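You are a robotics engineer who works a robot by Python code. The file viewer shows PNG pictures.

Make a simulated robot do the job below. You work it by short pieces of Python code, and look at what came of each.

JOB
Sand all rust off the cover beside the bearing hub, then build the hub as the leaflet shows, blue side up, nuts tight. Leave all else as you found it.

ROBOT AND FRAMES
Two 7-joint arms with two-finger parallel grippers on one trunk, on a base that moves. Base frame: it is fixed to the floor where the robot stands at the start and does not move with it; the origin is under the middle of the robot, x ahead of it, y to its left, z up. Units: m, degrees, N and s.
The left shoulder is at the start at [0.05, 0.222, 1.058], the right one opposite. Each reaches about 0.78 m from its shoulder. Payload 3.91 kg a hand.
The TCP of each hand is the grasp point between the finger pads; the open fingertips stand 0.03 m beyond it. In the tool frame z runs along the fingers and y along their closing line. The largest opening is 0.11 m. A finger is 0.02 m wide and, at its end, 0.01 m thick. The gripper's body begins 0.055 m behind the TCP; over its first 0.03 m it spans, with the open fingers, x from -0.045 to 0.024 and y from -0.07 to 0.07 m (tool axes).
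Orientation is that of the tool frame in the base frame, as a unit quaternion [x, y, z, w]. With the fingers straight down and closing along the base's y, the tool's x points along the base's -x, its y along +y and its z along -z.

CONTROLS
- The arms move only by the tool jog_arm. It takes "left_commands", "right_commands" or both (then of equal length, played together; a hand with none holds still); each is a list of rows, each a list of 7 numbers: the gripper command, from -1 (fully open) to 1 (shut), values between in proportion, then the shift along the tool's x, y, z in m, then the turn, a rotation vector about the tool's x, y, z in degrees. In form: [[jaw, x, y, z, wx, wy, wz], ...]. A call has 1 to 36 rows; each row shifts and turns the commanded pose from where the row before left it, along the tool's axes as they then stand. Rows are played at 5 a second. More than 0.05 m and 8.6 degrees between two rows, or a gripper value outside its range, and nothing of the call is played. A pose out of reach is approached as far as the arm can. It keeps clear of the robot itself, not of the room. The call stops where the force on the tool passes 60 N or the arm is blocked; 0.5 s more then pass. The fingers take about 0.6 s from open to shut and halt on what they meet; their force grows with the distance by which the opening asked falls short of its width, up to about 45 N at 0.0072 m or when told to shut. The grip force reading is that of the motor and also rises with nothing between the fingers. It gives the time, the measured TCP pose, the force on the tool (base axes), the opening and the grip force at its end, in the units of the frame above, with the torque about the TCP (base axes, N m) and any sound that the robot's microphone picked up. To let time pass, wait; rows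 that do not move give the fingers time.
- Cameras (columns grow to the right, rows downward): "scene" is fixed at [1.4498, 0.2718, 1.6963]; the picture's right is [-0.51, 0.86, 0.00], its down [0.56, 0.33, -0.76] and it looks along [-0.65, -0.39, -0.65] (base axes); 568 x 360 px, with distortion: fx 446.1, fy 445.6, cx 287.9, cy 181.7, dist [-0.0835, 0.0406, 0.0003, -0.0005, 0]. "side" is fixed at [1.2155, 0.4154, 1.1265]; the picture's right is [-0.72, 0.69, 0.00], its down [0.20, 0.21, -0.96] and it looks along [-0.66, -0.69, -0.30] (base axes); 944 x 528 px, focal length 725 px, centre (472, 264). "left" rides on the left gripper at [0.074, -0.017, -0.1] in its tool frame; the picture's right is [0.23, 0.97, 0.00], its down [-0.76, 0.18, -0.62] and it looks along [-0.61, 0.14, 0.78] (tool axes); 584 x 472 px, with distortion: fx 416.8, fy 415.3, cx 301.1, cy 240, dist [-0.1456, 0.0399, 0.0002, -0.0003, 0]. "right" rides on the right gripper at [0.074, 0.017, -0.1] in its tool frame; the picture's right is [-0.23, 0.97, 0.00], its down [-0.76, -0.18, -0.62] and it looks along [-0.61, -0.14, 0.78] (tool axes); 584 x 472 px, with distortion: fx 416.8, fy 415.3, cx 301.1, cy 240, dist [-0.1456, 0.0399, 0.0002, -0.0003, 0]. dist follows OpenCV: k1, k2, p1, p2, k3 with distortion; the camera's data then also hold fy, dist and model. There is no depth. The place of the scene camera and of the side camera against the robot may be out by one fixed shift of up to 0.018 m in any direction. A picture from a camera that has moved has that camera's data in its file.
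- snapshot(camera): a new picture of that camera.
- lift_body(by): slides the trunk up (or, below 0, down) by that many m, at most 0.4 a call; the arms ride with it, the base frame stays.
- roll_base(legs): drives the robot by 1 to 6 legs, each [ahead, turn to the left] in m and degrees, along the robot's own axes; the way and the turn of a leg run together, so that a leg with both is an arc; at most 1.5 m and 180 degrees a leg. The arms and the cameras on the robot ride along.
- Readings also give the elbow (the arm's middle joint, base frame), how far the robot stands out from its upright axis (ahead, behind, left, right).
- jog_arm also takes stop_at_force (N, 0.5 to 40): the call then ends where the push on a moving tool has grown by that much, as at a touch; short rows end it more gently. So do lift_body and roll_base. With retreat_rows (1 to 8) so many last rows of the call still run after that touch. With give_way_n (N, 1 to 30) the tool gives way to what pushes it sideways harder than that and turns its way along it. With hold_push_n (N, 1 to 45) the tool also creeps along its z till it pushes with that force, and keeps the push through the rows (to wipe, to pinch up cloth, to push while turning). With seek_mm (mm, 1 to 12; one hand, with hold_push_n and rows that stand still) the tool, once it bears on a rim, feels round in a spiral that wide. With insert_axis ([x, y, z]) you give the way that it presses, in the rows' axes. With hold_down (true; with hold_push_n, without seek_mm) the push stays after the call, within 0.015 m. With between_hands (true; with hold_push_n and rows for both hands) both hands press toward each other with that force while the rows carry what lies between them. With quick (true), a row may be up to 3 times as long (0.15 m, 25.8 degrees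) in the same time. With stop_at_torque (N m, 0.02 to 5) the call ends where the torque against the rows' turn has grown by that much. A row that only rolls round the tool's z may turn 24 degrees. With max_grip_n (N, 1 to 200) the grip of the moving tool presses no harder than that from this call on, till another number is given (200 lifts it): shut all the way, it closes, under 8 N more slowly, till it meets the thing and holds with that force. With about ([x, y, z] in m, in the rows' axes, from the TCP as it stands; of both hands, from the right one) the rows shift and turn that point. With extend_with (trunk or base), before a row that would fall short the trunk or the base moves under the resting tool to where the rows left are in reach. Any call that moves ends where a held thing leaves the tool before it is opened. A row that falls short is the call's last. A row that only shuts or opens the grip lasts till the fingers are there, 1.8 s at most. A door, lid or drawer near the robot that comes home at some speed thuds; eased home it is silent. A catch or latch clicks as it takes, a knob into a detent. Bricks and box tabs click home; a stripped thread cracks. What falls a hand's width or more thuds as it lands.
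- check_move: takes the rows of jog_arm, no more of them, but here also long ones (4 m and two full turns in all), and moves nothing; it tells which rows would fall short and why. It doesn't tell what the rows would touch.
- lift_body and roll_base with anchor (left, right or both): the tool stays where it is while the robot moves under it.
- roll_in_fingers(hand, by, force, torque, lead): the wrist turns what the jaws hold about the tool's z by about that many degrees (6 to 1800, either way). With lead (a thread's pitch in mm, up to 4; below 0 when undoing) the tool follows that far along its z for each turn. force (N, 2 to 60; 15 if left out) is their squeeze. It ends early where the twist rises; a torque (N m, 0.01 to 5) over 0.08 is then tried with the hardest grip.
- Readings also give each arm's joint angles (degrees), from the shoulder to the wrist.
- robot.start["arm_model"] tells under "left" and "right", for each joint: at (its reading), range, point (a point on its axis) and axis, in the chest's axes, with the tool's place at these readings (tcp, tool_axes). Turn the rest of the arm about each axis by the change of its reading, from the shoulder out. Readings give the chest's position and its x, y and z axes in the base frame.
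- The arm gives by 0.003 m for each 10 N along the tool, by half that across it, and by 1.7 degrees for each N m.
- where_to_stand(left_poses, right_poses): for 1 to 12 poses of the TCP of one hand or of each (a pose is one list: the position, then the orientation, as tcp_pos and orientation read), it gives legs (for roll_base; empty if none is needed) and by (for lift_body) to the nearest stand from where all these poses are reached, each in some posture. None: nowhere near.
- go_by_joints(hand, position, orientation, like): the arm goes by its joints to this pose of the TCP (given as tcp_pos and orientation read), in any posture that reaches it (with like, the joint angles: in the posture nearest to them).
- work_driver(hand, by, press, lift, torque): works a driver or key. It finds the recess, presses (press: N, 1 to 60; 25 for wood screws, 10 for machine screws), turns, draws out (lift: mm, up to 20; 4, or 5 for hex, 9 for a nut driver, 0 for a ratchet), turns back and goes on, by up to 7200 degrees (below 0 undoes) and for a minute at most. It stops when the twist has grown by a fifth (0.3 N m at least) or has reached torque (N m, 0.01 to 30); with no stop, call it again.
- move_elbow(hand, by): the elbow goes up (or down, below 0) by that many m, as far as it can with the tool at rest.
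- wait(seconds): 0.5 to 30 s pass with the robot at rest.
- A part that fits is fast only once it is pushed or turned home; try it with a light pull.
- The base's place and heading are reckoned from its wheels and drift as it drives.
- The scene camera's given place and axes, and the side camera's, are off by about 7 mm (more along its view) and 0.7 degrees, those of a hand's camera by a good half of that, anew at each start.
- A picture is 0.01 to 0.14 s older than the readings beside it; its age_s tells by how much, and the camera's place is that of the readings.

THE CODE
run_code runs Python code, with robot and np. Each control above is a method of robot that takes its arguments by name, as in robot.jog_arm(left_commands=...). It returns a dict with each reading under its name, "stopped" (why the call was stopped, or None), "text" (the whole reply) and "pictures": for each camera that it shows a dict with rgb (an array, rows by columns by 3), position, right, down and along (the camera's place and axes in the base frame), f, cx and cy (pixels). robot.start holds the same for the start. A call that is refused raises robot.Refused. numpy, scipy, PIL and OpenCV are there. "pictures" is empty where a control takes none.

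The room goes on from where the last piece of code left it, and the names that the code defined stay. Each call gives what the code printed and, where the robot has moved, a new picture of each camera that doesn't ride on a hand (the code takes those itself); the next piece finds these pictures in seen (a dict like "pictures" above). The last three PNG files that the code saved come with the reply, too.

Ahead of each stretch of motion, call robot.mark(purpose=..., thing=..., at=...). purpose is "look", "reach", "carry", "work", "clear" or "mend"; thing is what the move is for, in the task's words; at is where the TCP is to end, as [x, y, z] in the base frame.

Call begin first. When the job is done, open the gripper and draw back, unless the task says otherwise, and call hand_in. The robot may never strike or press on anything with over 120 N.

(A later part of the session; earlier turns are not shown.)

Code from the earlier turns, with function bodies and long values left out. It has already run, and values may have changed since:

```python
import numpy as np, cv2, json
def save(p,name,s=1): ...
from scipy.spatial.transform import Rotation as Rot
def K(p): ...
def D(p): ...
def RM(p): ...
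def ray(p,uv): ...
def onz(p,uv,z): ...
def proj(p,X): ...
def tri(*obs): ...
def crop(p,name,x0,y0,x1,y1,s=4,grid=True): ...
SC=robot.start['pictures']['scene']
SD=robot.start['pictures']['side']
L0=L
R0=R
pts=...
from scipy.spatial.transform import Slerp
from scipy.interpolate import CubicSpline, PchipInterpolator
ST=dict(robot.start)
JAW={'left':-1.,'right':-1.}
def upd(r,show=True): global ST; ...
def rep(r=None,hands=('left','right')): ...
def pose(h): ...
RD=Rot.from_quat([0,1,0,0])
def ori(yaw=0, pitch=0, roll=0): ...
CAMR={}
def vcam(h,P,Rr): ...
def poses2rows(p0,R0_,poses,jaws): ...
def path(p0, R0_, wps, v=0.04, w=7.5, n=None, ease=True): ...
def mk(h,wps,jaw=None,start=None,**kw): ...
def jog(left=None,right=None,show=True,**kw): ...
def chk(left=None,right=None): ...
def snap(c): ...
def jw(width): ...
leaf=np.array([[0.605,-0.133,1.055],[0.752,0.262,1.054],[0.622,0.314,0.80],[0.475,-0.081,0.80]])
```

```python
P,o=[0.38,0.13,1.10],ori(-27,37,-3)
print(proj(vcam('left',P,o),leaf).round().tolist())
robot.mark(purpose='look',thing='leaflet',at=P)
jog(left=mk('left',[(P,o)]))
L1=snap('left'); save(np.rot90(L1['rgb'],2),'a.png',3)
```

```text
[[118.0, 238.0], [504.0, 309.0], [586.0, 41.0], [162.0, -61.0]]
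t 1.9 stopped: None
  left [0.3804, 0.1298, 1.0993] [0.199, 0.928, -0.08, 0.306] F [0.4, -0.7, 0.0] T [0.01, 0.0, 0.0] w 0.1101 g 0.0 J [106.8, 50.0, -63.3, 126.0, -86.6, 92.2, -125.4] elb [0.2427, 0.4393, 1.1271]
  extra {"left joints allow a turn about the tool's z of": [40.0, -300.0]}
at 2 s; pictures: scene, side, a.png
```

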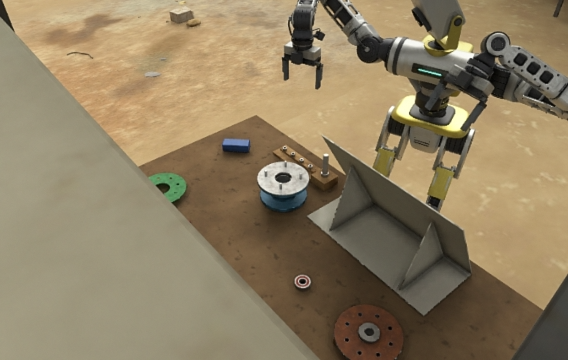

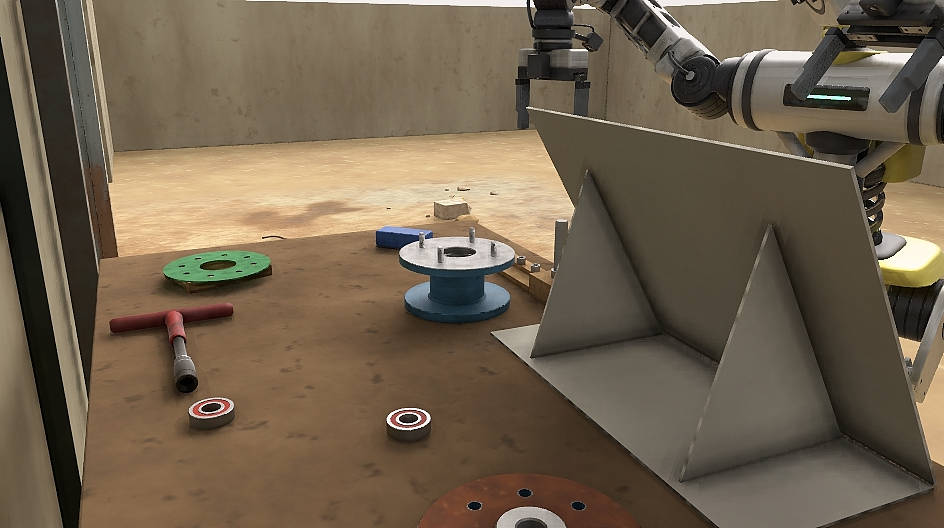

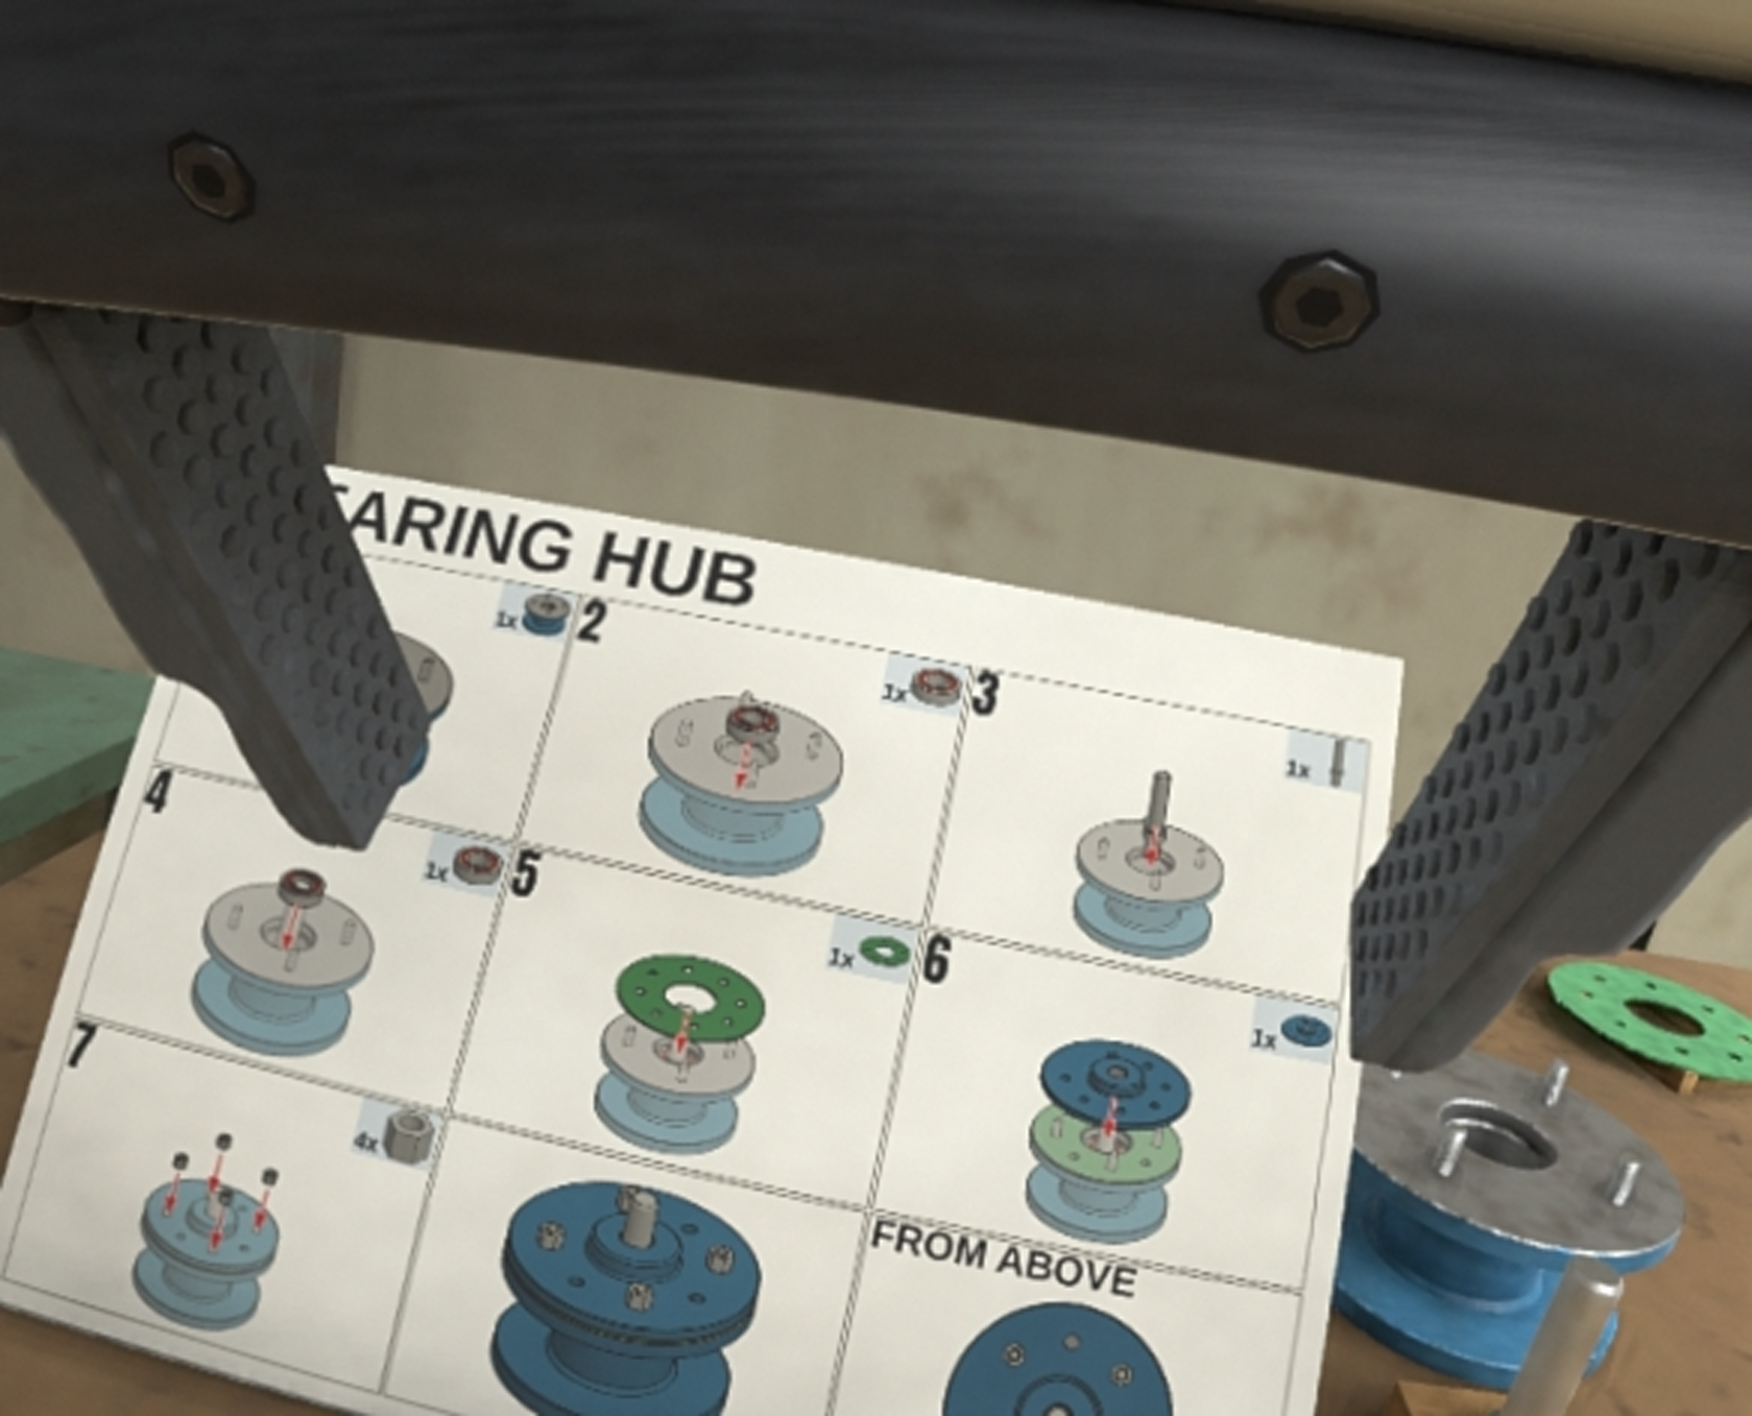

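```python
ims=[snap('left')['rgb'].astype(float) for i in range(6)]
av=np.rot90(np.mean(ims,0),2).astype(np.uint8)
crop(av,'a.png',300,210,470,340,8,False)
crop(av,'b.png',20,250,280,450,6,False)
crop(av,'c.png',300,300,584,472,5,False)
```

```text
at 2 s; pictures: a.png, b.png, c.png
```

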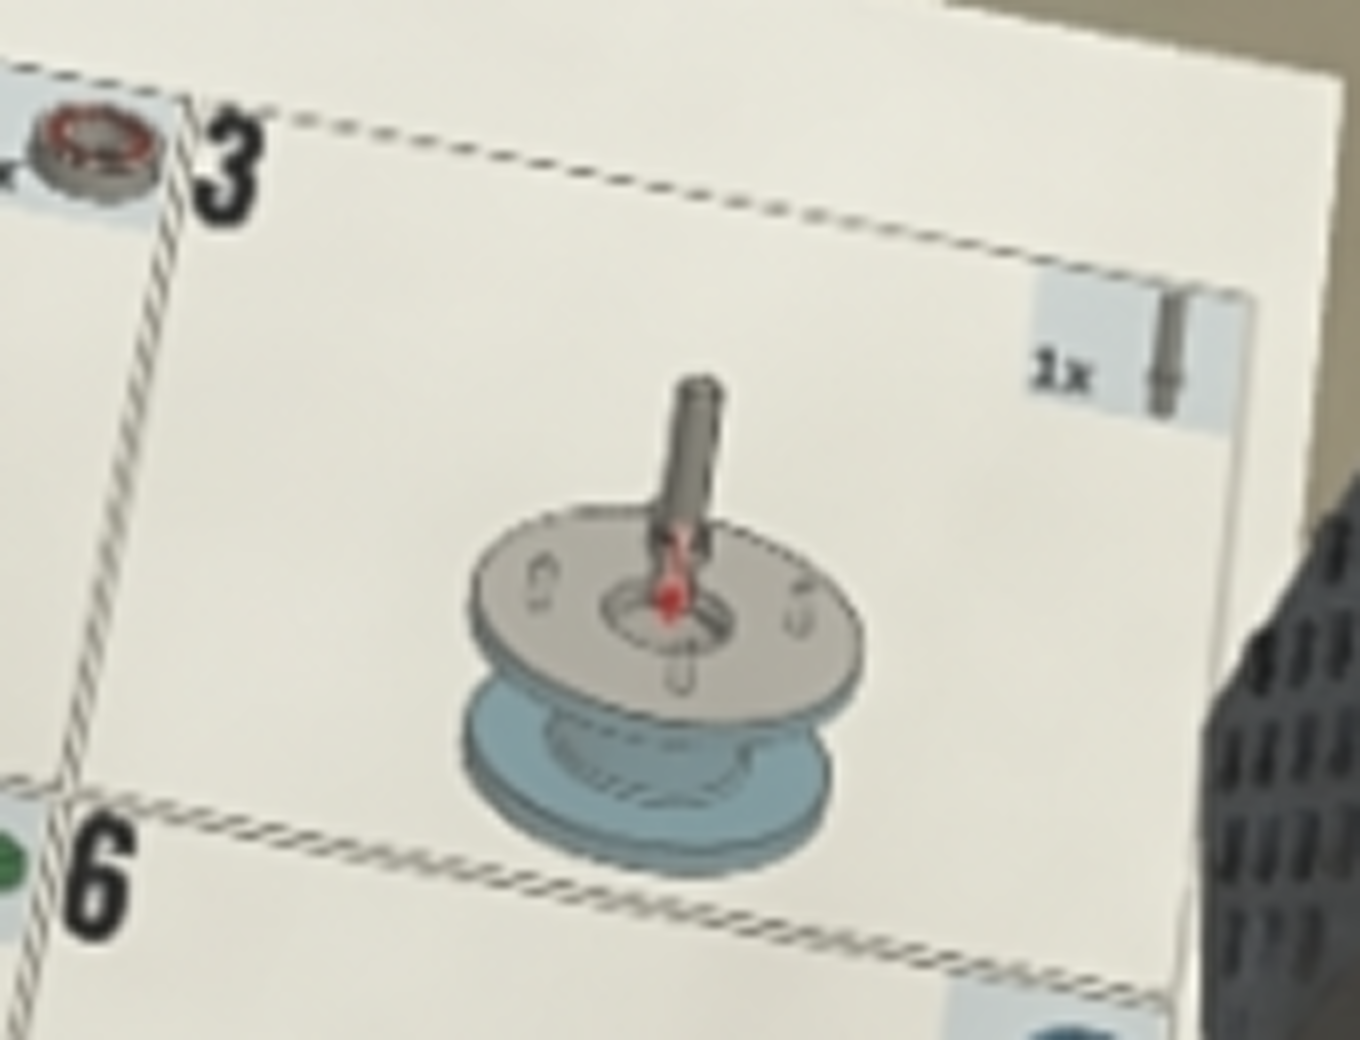

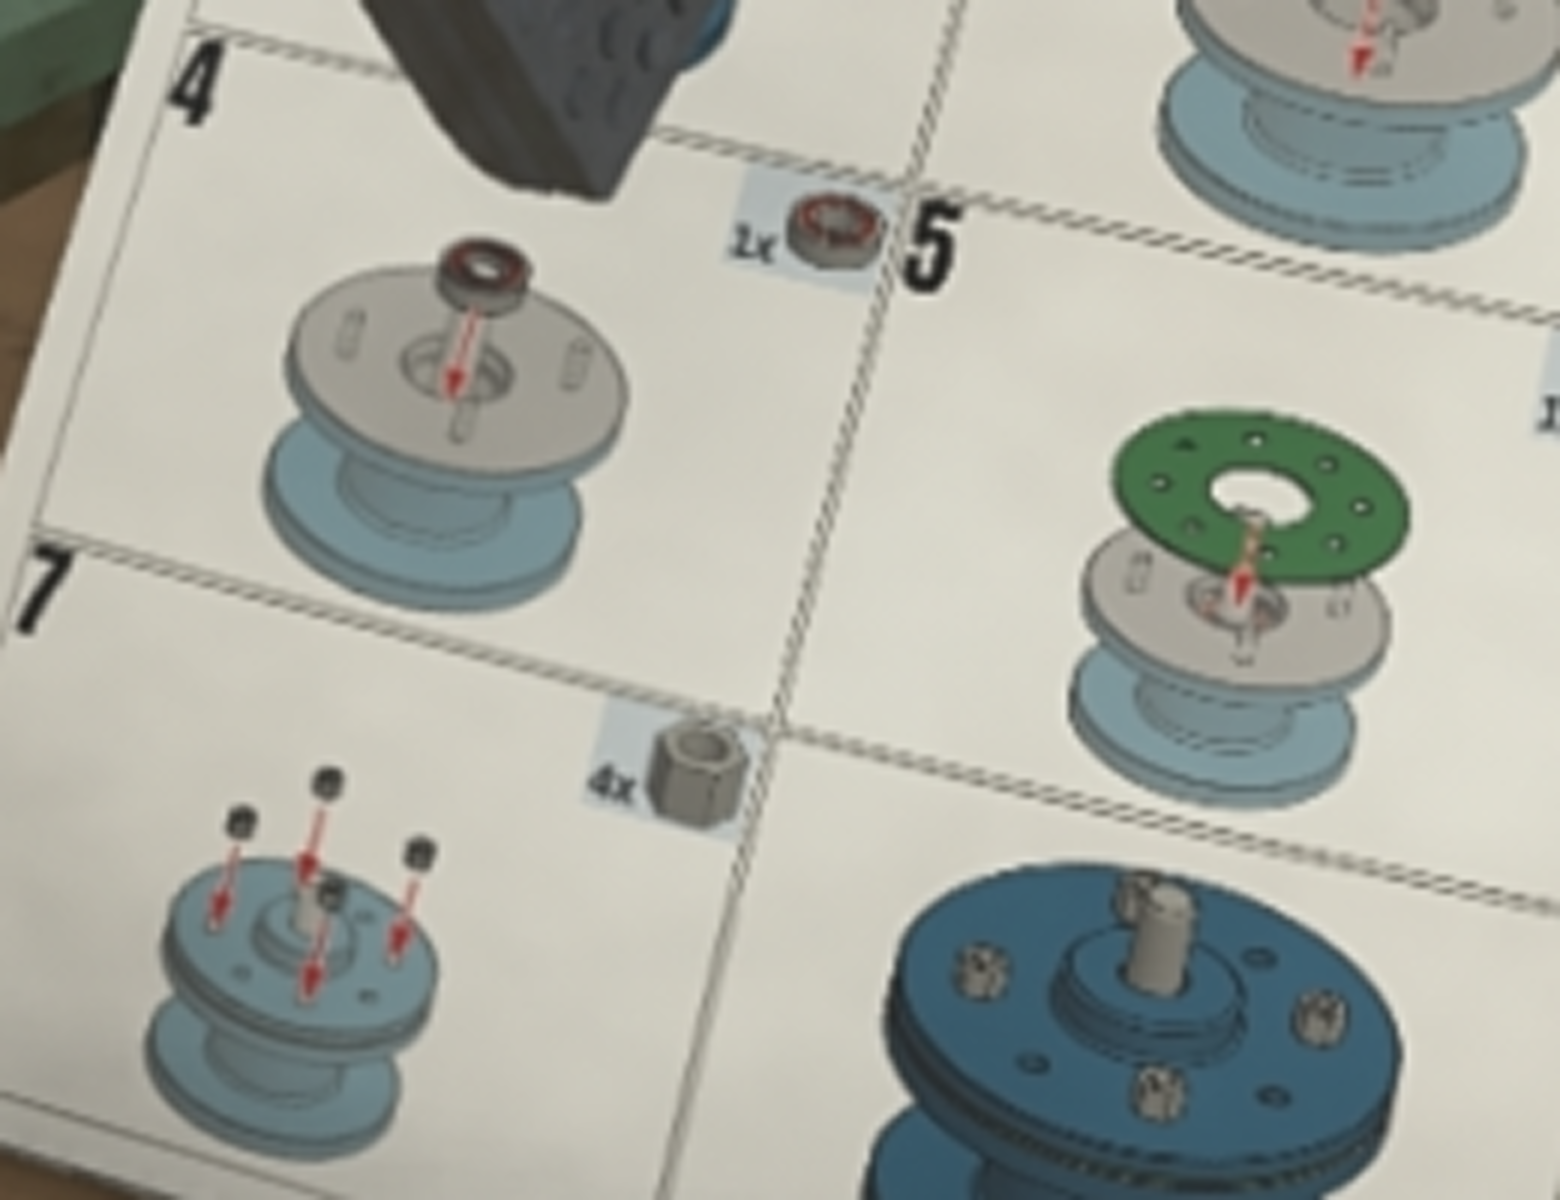

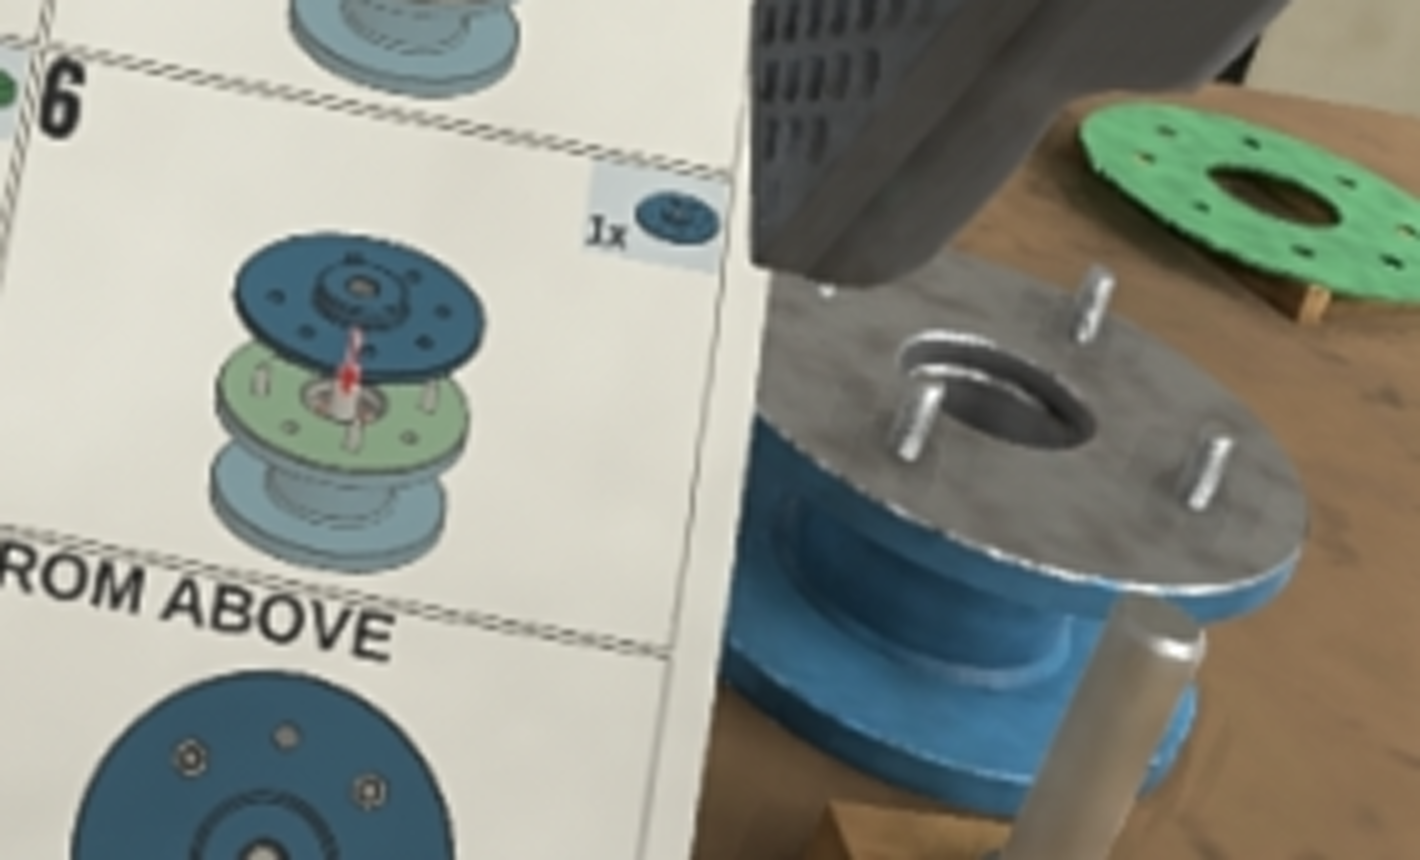

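```python
TH=np.radians(-20.4); E1=np.array([np.cos(TH),np.sin(TH),0]);E2=np.array([-np.sin(TH),np.cos(TH),0])
def ab(X): X=np.array(X); return np.array([X@E1,X@E2,X[2]]).round(4)
def xyz(a,b,z): return a*E1+b*E2+np.array([0,0,z])
zt=0.79
for n,p,uv,z in[('corner',SC,(255.7,114.5),zt),('front edge left',SC,(541,310),zt),('front edge mid',SC,(345,174),zt),('right edge',SC,(140,165),zt),('far corner',SD,(100,259),zt),('far edge',SD,(81,520),zt),
 ('bear2',SD,(211,407),.805),('T socket end',SD,(186,383),.803),('T mid',SD,(173,317),.80),('T l',SD,(110,325),.80),('T r',SD,(232,308),.80),
 ('block1',SC,(222,144.5),.82),('block2',SC,(248.5,145),.82),('block3',SC,(249,139),.82),('block4',SC,(224.5,138.3),.82),
 ('Rblk1',R0,(184,303),.82),('Rblk2',R0,(244,267),.82),('Rblk3',R0,(261,293),.82),('Rcorner',R0,(70,104),zt),('Redge',R0,(460,136),zt),
 ('Rnut1',R0,(372.5,226),.82),('Rnut2',R0,(419,229.5),.82),('Rnut3',R0,(463.5,233.5),.82)]:
    X=onz(p,uv,z); print(n,X.round(3),ab(X))
print(tri((SC,(284.3,147)),(R0,(372.5,226))),tri((SC,(292.5,153)),(R0,(419,229.5))),tri((SC,(301,159)),(R0,(463.5,233.5)),(SD,(521,256.5))))
print(tri((SC,(255.7,114.5)),(R0,(70,104)),(SD,(474,222))))
print('green',[ab(onz(L1,uv,z)) for uv in[(584-51,472-227),(583,472-265)] for z in(.79,.9)])
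crop(seen['scene'],'a.png',330,0,568,230,5)
crop(seen['side'],'b.png',700,0,944,460,3)
save(seen['scene'],'c.png',3)
```

```text
corner [ 0.262 -0.577  0.79 ] [ 0.4469 -0.4491  0.79  ]
front edge left [0.635 0.492 0.79 ] [0.424  0.6823 0.79  ]
front edge mid [ 0.413 -0.132  0.79 ] [0.4329 0.0197 0.79  ]
right edge [ 0.715 -0.733  0.79 ] [ 0.9254 -0.4377  0.79  ]
far corner [ 0.877 -0.8    0.79 ] [ 1.1005 -0.4443  0.79  ]
far edge [ 1.11  -0.109  0.79 ] [1.0782 0.2846 0.79  ]
bear2 [ 0.976 -0.18   0.805] [0.9777 0.1721 0.805 ]
T socket end [ 0.971 -0.247  0.803] [0.9963 0.1069 0.803 ]
T mid [ 0.905 -0.44   0.8  ] [ 1.0018 -0.0973  0.8   ]
T l [ 0.97  -0.467  0.8  ] [ 1.0719 -0.0991  0.8   ]
T r [ 0.838 -0.42   0.8  ] [ 0.9319 -0.1012  0.8   ]
block1 [ 0.516 -0.541  0.82 ] [ 0.6723 -0.3267  0.82  ]
block2 [ 0.473 -0.462  0.82 ] [ 0.6047 -0.2682  0.82  ]
block3 [ 0.444 -0.481  0.82 ] [ 0.5833 -0.2959  0.82  ]
block4 [ 0.483 -0.555  0.82 ] [ 0.6461 -0.3522  0.82  ]
Rblk1 [ 0.489 -0.55   0.82 ] [ 0.6506 -0.3451  0.82  ]
Rblk2 [ 0.455 -0.472  0.82 ] [ 0.5906 -0.2838  0.82  ]
Rblk3 [ 0.493 -0.466  0.82 ] [ 0.6244 -0.2651  0.82  ]
Rcorner [ 0.272 -0.571  0.79 ] [ 0.4536 -0.4402  0.79  ]
Redge [ 0.377 -0.257  0.79 ] [ 0.4432 -0.1091  0.79  ]
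Rnut1 [ 0.434 -0.345  0.82 ] [ 0.5266 -0.172   0.82  ]
Rnut2 [ 0.447 -0.304  0.82 ] [ 0.525  -0.1288  0.82  ]
Rnut3 [ 0.461 -0.263  0.82 ] [ 0.5241 -0.0856  0.82  ]
(array([ 0.4295, -0.3466,  0.8266]), [array([0.5, 0.2]), array([-1.7,  1.2])]) (array([ 0.4433, -0.3067,  0.8261]), [array([0.6, 0.1]), array([-2. ,  1.3])]) (array([ 0.4587, -0.2675,  0.8246]), [array([0.3, 0.8]), array([-3.4,  1.8]), array([ 1.7, -1.2])])
(array([ 0.2696, -0.5697,  0.7918]), [array([0.4, 1. ]), array([-1.2, -1.9]), array([-1.1, -1.8])])
green [array([1.0832, 0.8767, 0.79  ]), array([0.7992, 0.6757, 0.9   ]), array([0.8312, 0.8096, 0.79  ]), array([0.6275, 0.63  , 0.9   ])]
at 2 s; pictures: a.png, b.png, c.png
```

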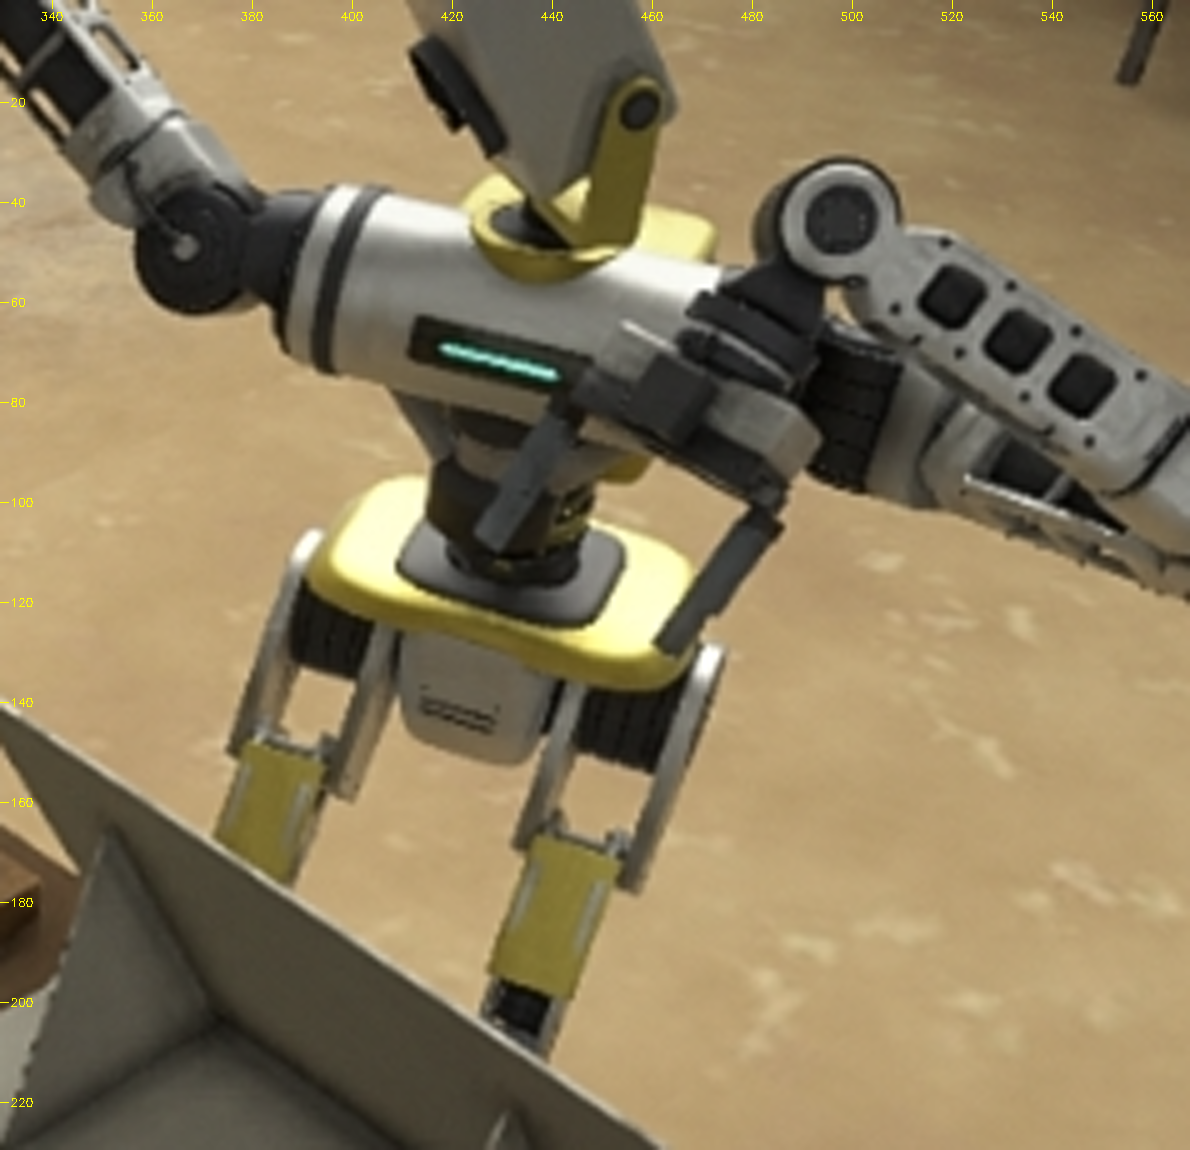

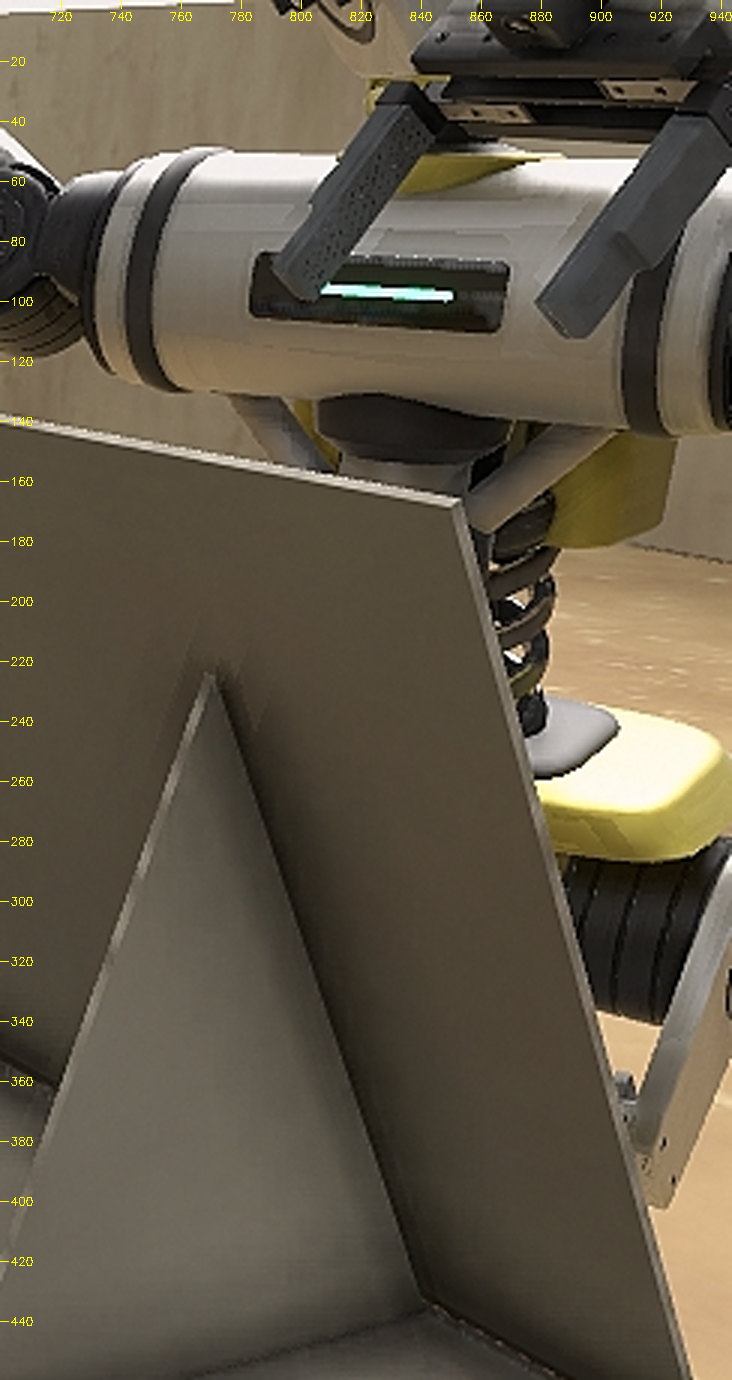

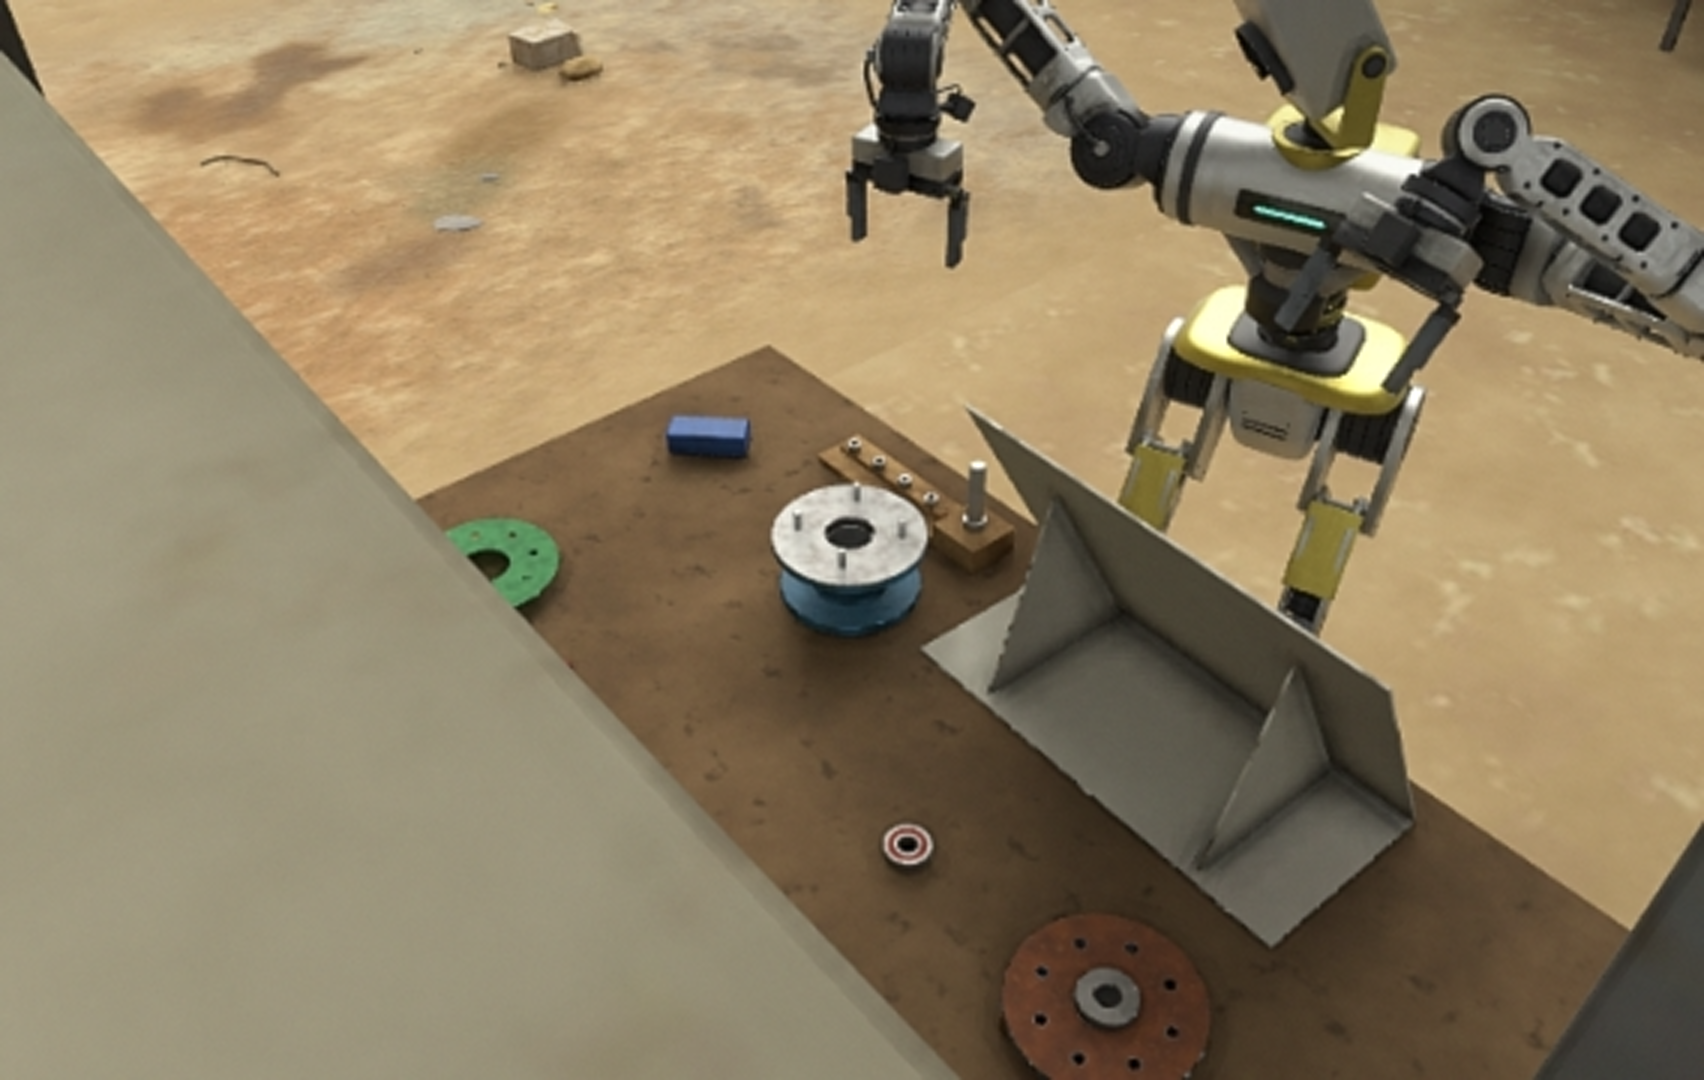

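```python
AM=robot.start['arm_model']
def fk(h,q):
    m=AM[h]; Rm=np.eye(3); t=np.zeros(3); pts=[]
    for i in range(7):
        p=np.array(m['point'][i]); a=np.array(m['axis'][i]);a=a/np.linalg.norm(a)
        pts.append(Rm@p+t)
        Ri=Rot.from_rotvec(a*np.radians(q[i]-m['at'][i])).as_matrix()
        t=t+Rm@(p-Ri@p); Rm=Rm@Ri
    return Rm@np.array(m['tcp'])+t, Rm@np.array(m['tool_axes']).T, np.array(pts)
P,M,pts=fk('left',ST['left_joint angles']); print(P+ST['chest position'],ST['left_tcp_pos'],Rot.from_matrix(M).as_quat(),pts+ST['chest position'])
print(np.linalg.norm(pts[3]-pts[1]),np.linalg.norm(pts[5]-pts[3]),np.linalg.norm(P-pts[5]))
print(ST['stands out'],ST['chest position'],ST['trunk travel left (down, up)'])
for n,p,uv in[('leg L',L0,(450,130)),('leg N',L0,(492,160)),('leg R',R0,(243,14))]:
    print(n,ab(onz(p,uv,0)))
print(tri((SC,(443,169)),(SD,(905,360))), tri((SC,(456,178)),(SD,(920,402))),tri((SC,(461,137)),(SD,(915,286))))
crop(L0,'a.png',400,100,584,330,5)
crop(L1,'b.png',480,150,584,300,7)
```

```text
[0.37994961 0.12817005 1.09893603] [0.3804, 0.1298, 1.0993] [ 0.19925469  0.92750614 -0.07972402  0.30606211] [[0.0501     0.1563     1.0578    ]
 [0.0501     0.2207     1.0578    ]
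 [0.10502168 0.28912803 1.07438022]
 [0.24373775 0.43723977 1.12565052]
 [0.26566276 0.35858226 1.1727676 ]
 [0.27805736 0.17935577 1.2509163 ]
 [0.30754081 0.16451438 1.20692244]]
0.298309812887713 0.28874471630863247 0.19000002762738444
[0.43, 0.293, 0.507, 0.533] [0.0001, -0.0015, 1.0578] [-0.3, 0.182]
leg L [0.4816 0.6459 0.    ]
leg N [0.4757 0.8159 0.    ]
leg R [ 0.5053 -0.3833  0.    ]
(array([0.0183, 0.1226, 0.6452]), [array([ 3.7, -0.5]), array([-10.,   1.])]) (array([-0.0496,  0.1565,  0.5626]), [array([-1.1,  0.2]), array([ 3. , -0.4])]) (array([-0.0305,  0.1271,  0.761 ]), [array([-2.5,  0.5]), array([ 6.5, -1.3])])
at 2 s; pictures: a.png, b.png
```

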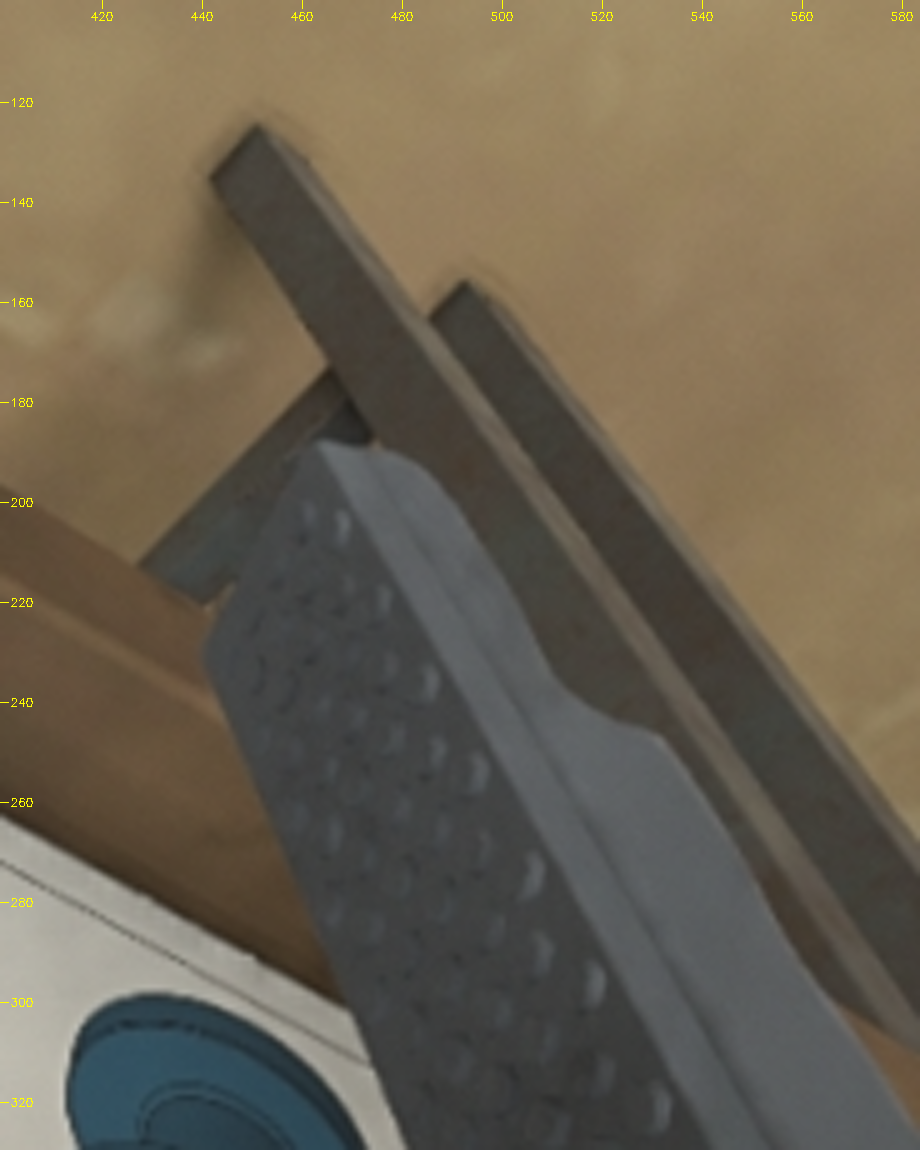

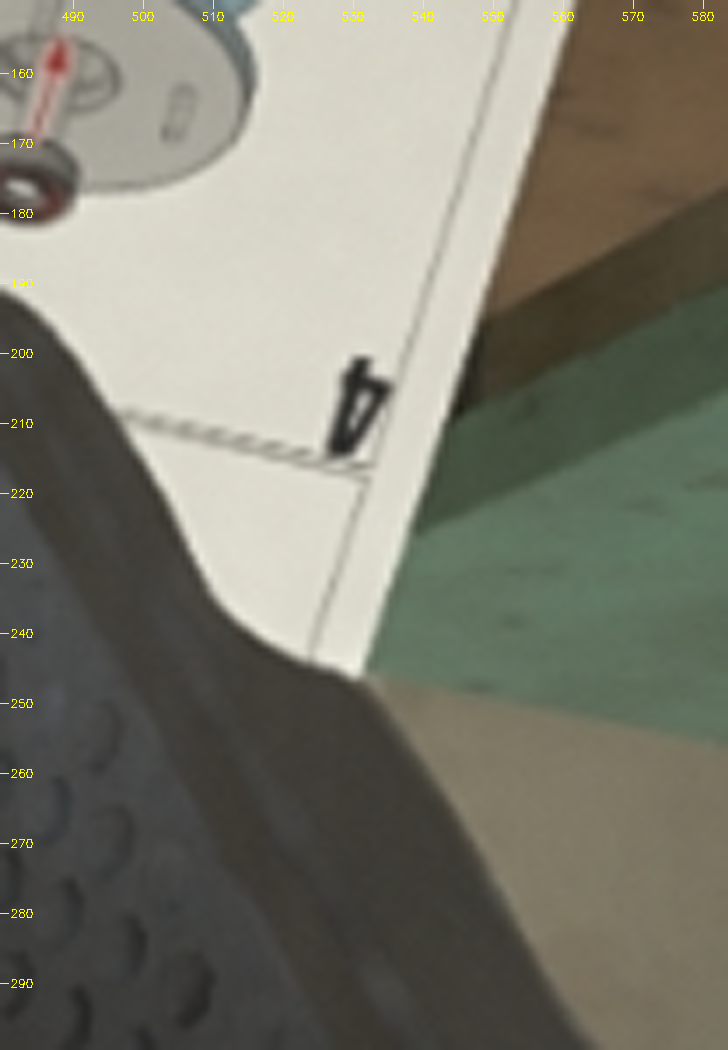

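```python
robot.mark(purpose='reach',thing='sanding block',at=[0.478,-0.51,0.83])
upd(robot.lift_body(by=0.17))
r=upd(robot.roll_base(legs=[[0.22,-70]]))
print(ST['robot x, y, heading'],ST['stands out'],ST['chest position'],ST['chest axes'])
L2=snap('left');R2=snap('right'); save(L2,'a.png',2); save(R2,'b.png',2)
```

```text
t 4.6 stopped: None
  left [0.3795, 0.1307, 1.2682] [0.197, 0.928, -0.08, 0.306] F [0.0, -0.4, -0.7] T [0.01, -0.02, -0.04] w 0.1101 g 0.0 J [107.7, 50.1, -63.9, 125.6, -86.1, 92.0, -125.4] elb [0.2402, 0.4364, 1.2947]
  right [0.2783, -0.374, 1.1876] [0.0, 1.0, 0.0, 0.0] F [0.0, 0.3, 0.5] T [0.03, 0.03, -0.02] w 0.1102 g 0.1 J [21.4, 127.3, -9.6, 123.4, 127.3, -83.5, 20.8] elb [0.0033, -0.4614, 1.3989]
t 8.1 stopped: None
  left [0.4042, -0.4342, 1.2691] [0.703, 0.637, -0.244, 0.201] F [0.4, -0.5, 1.3] T [0.01, 0.01, -0.02] w 0.1101 g 0.1 J [107.7, 50.0, -63.9, 125.5, -86.0, 92.1, -125.4] elb [0.6528, -0.2075, 1.2964]
  right [-0.1058, -0.4952, 1.1893] [0.585, 0.811, 0.0, 0.001] F [0.5, -0.7, -0.7] T [-0.01, -0.04, -0.02] w 0.1102 g 0.0 J [21.6, 127.3, -9.6, 123.3, 127.3, -83.7, 20.7] elb [-0.2748, -0.2611, 1.3987]
[0.1573, -0.1137, -71.6] [0.429, 0.293, 0.506, 0.533] [0.1608, -0.1143, 1.2253] [[0.3155, -0.9489, 0.0006], [0.9489, 0.3155, 0.0], [-0.0002, 0.0005, 1.0]]
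at 8 s; pictures: scene, side, a.png, b.png
```

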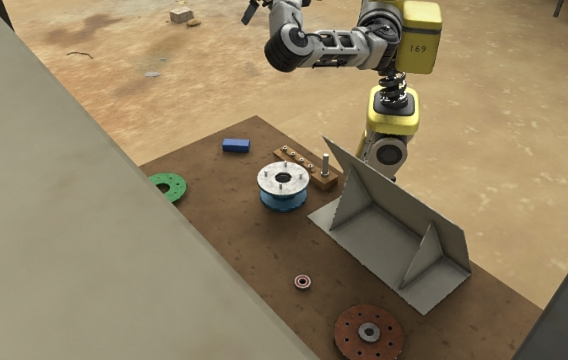

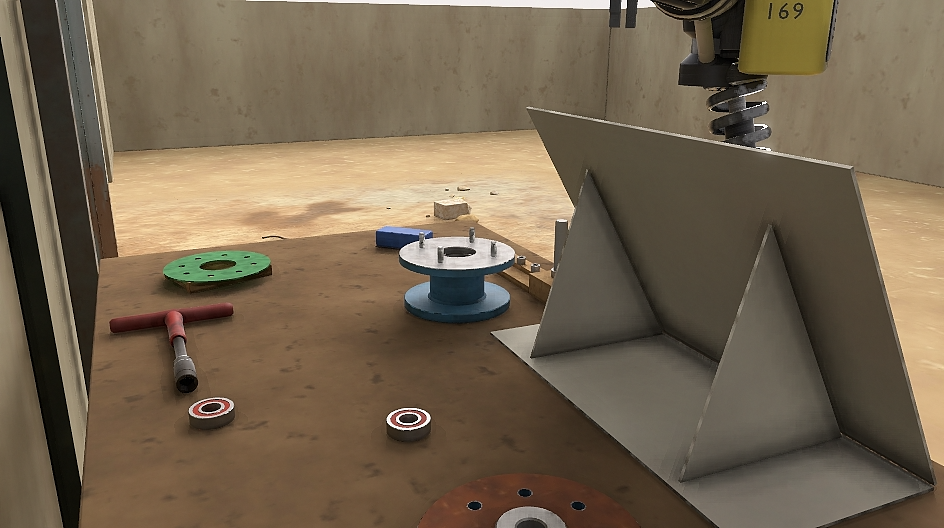

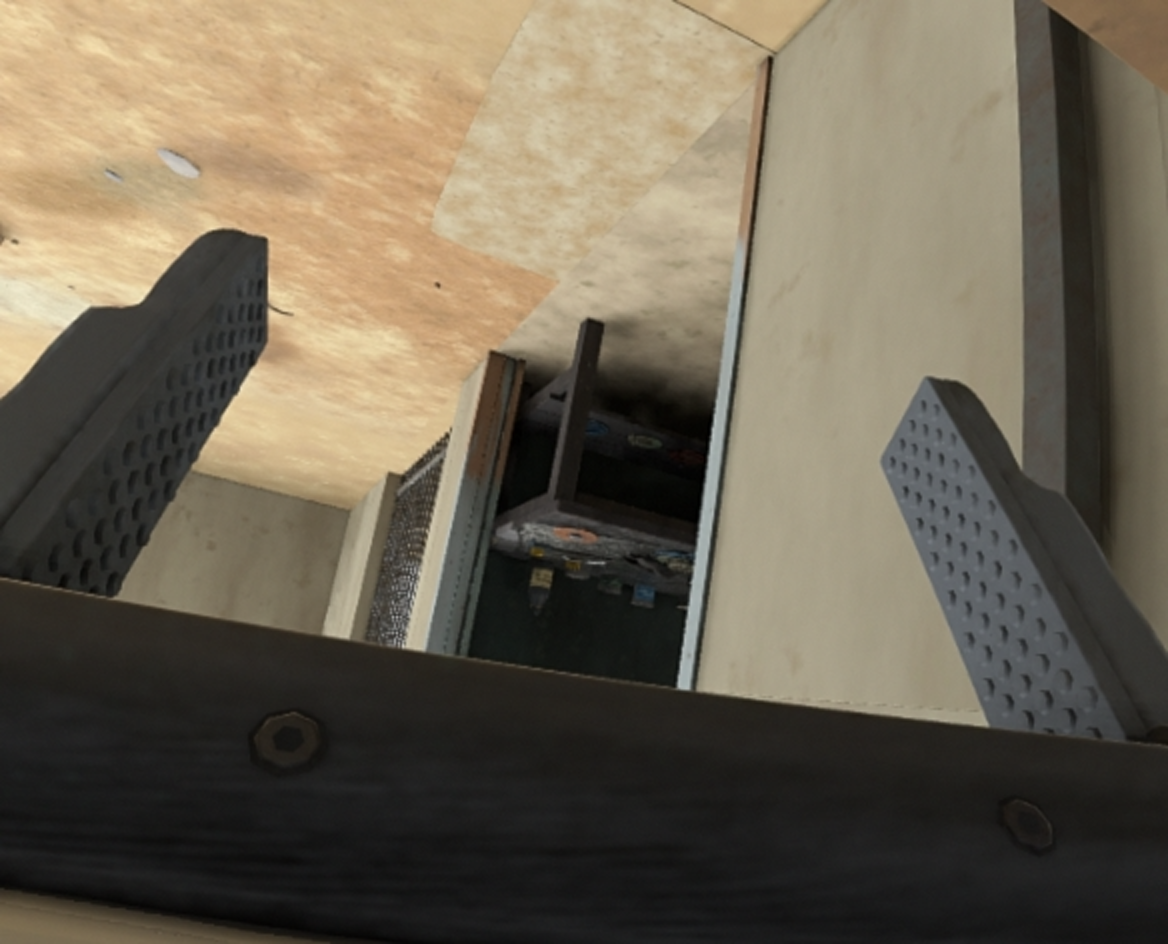

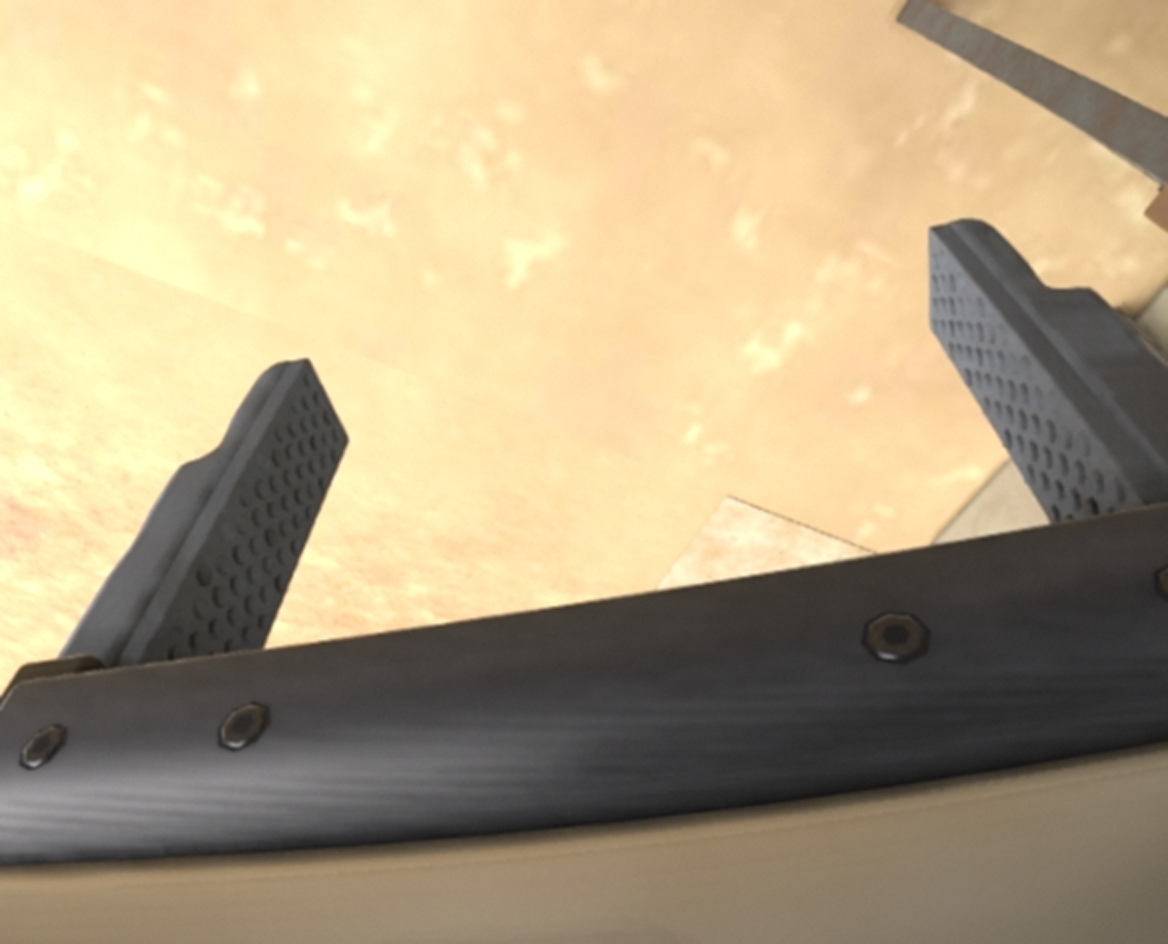

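```python
def armpts(h,q=None):
    P,M,pts=fk(h,q if q is not None else ST[h+'_joint angles'])
    C=np.array(ST['chest axes']).T; c=np.array(ST['chest position'])
    return np.vstack([pts,P])@C.T+c
uu,vv=np.meshgrid(np.linspace(0,1,43),np.linspace(0,1,30))
STAND=(leaf[0]+uu.reshape(-1,1)*(leaf[1]-leaf[0])+vv.reshape(-1,1)*(leaf[3]-leaf[0]))
def clear(h,A=None):
    A=armpts(h) if A is None else A; out=[]
    for i,j in((1,3),(3,5),(5,7)):
        S=A[i]+np.linspace(0,1,30)[:,None]*(A[j]-A[i])
        out.append(round(float(np.linalg.norm(S[:,None]-STAND[None],axis=2).min()),3))
    return out
rows=mk('left',[([0.478,-0.508,0.93],ori(-61))],jaw=jw(0.075))
chk(left=rows)
jog(left=rows); print(clear('left'))
L3=snap('left'); crop(L3,'a.png',100,0,500,350,3)
```

```text
every row is in reach
t 10.7 stopped: None
  left [0.4786, -0.5077, 0.9282] [0.508, 0.862, 0.001, -0.001] F [0.4, -0.9, 0.6] T [0.01, -0.05, -0.02] w 0.075 g 0.1 J [75.0, 38.7, -88.8, 90.7, -101.7, 82.0, -116.6] elb [0.624, -0.2622, 1.1651]
  extra {"left joints allow a turn about the tool's z of": [50.0, -290.0]}
[0.156, 0.17, 0.396]
at 11 s; pictures: scene, side, a.png
```

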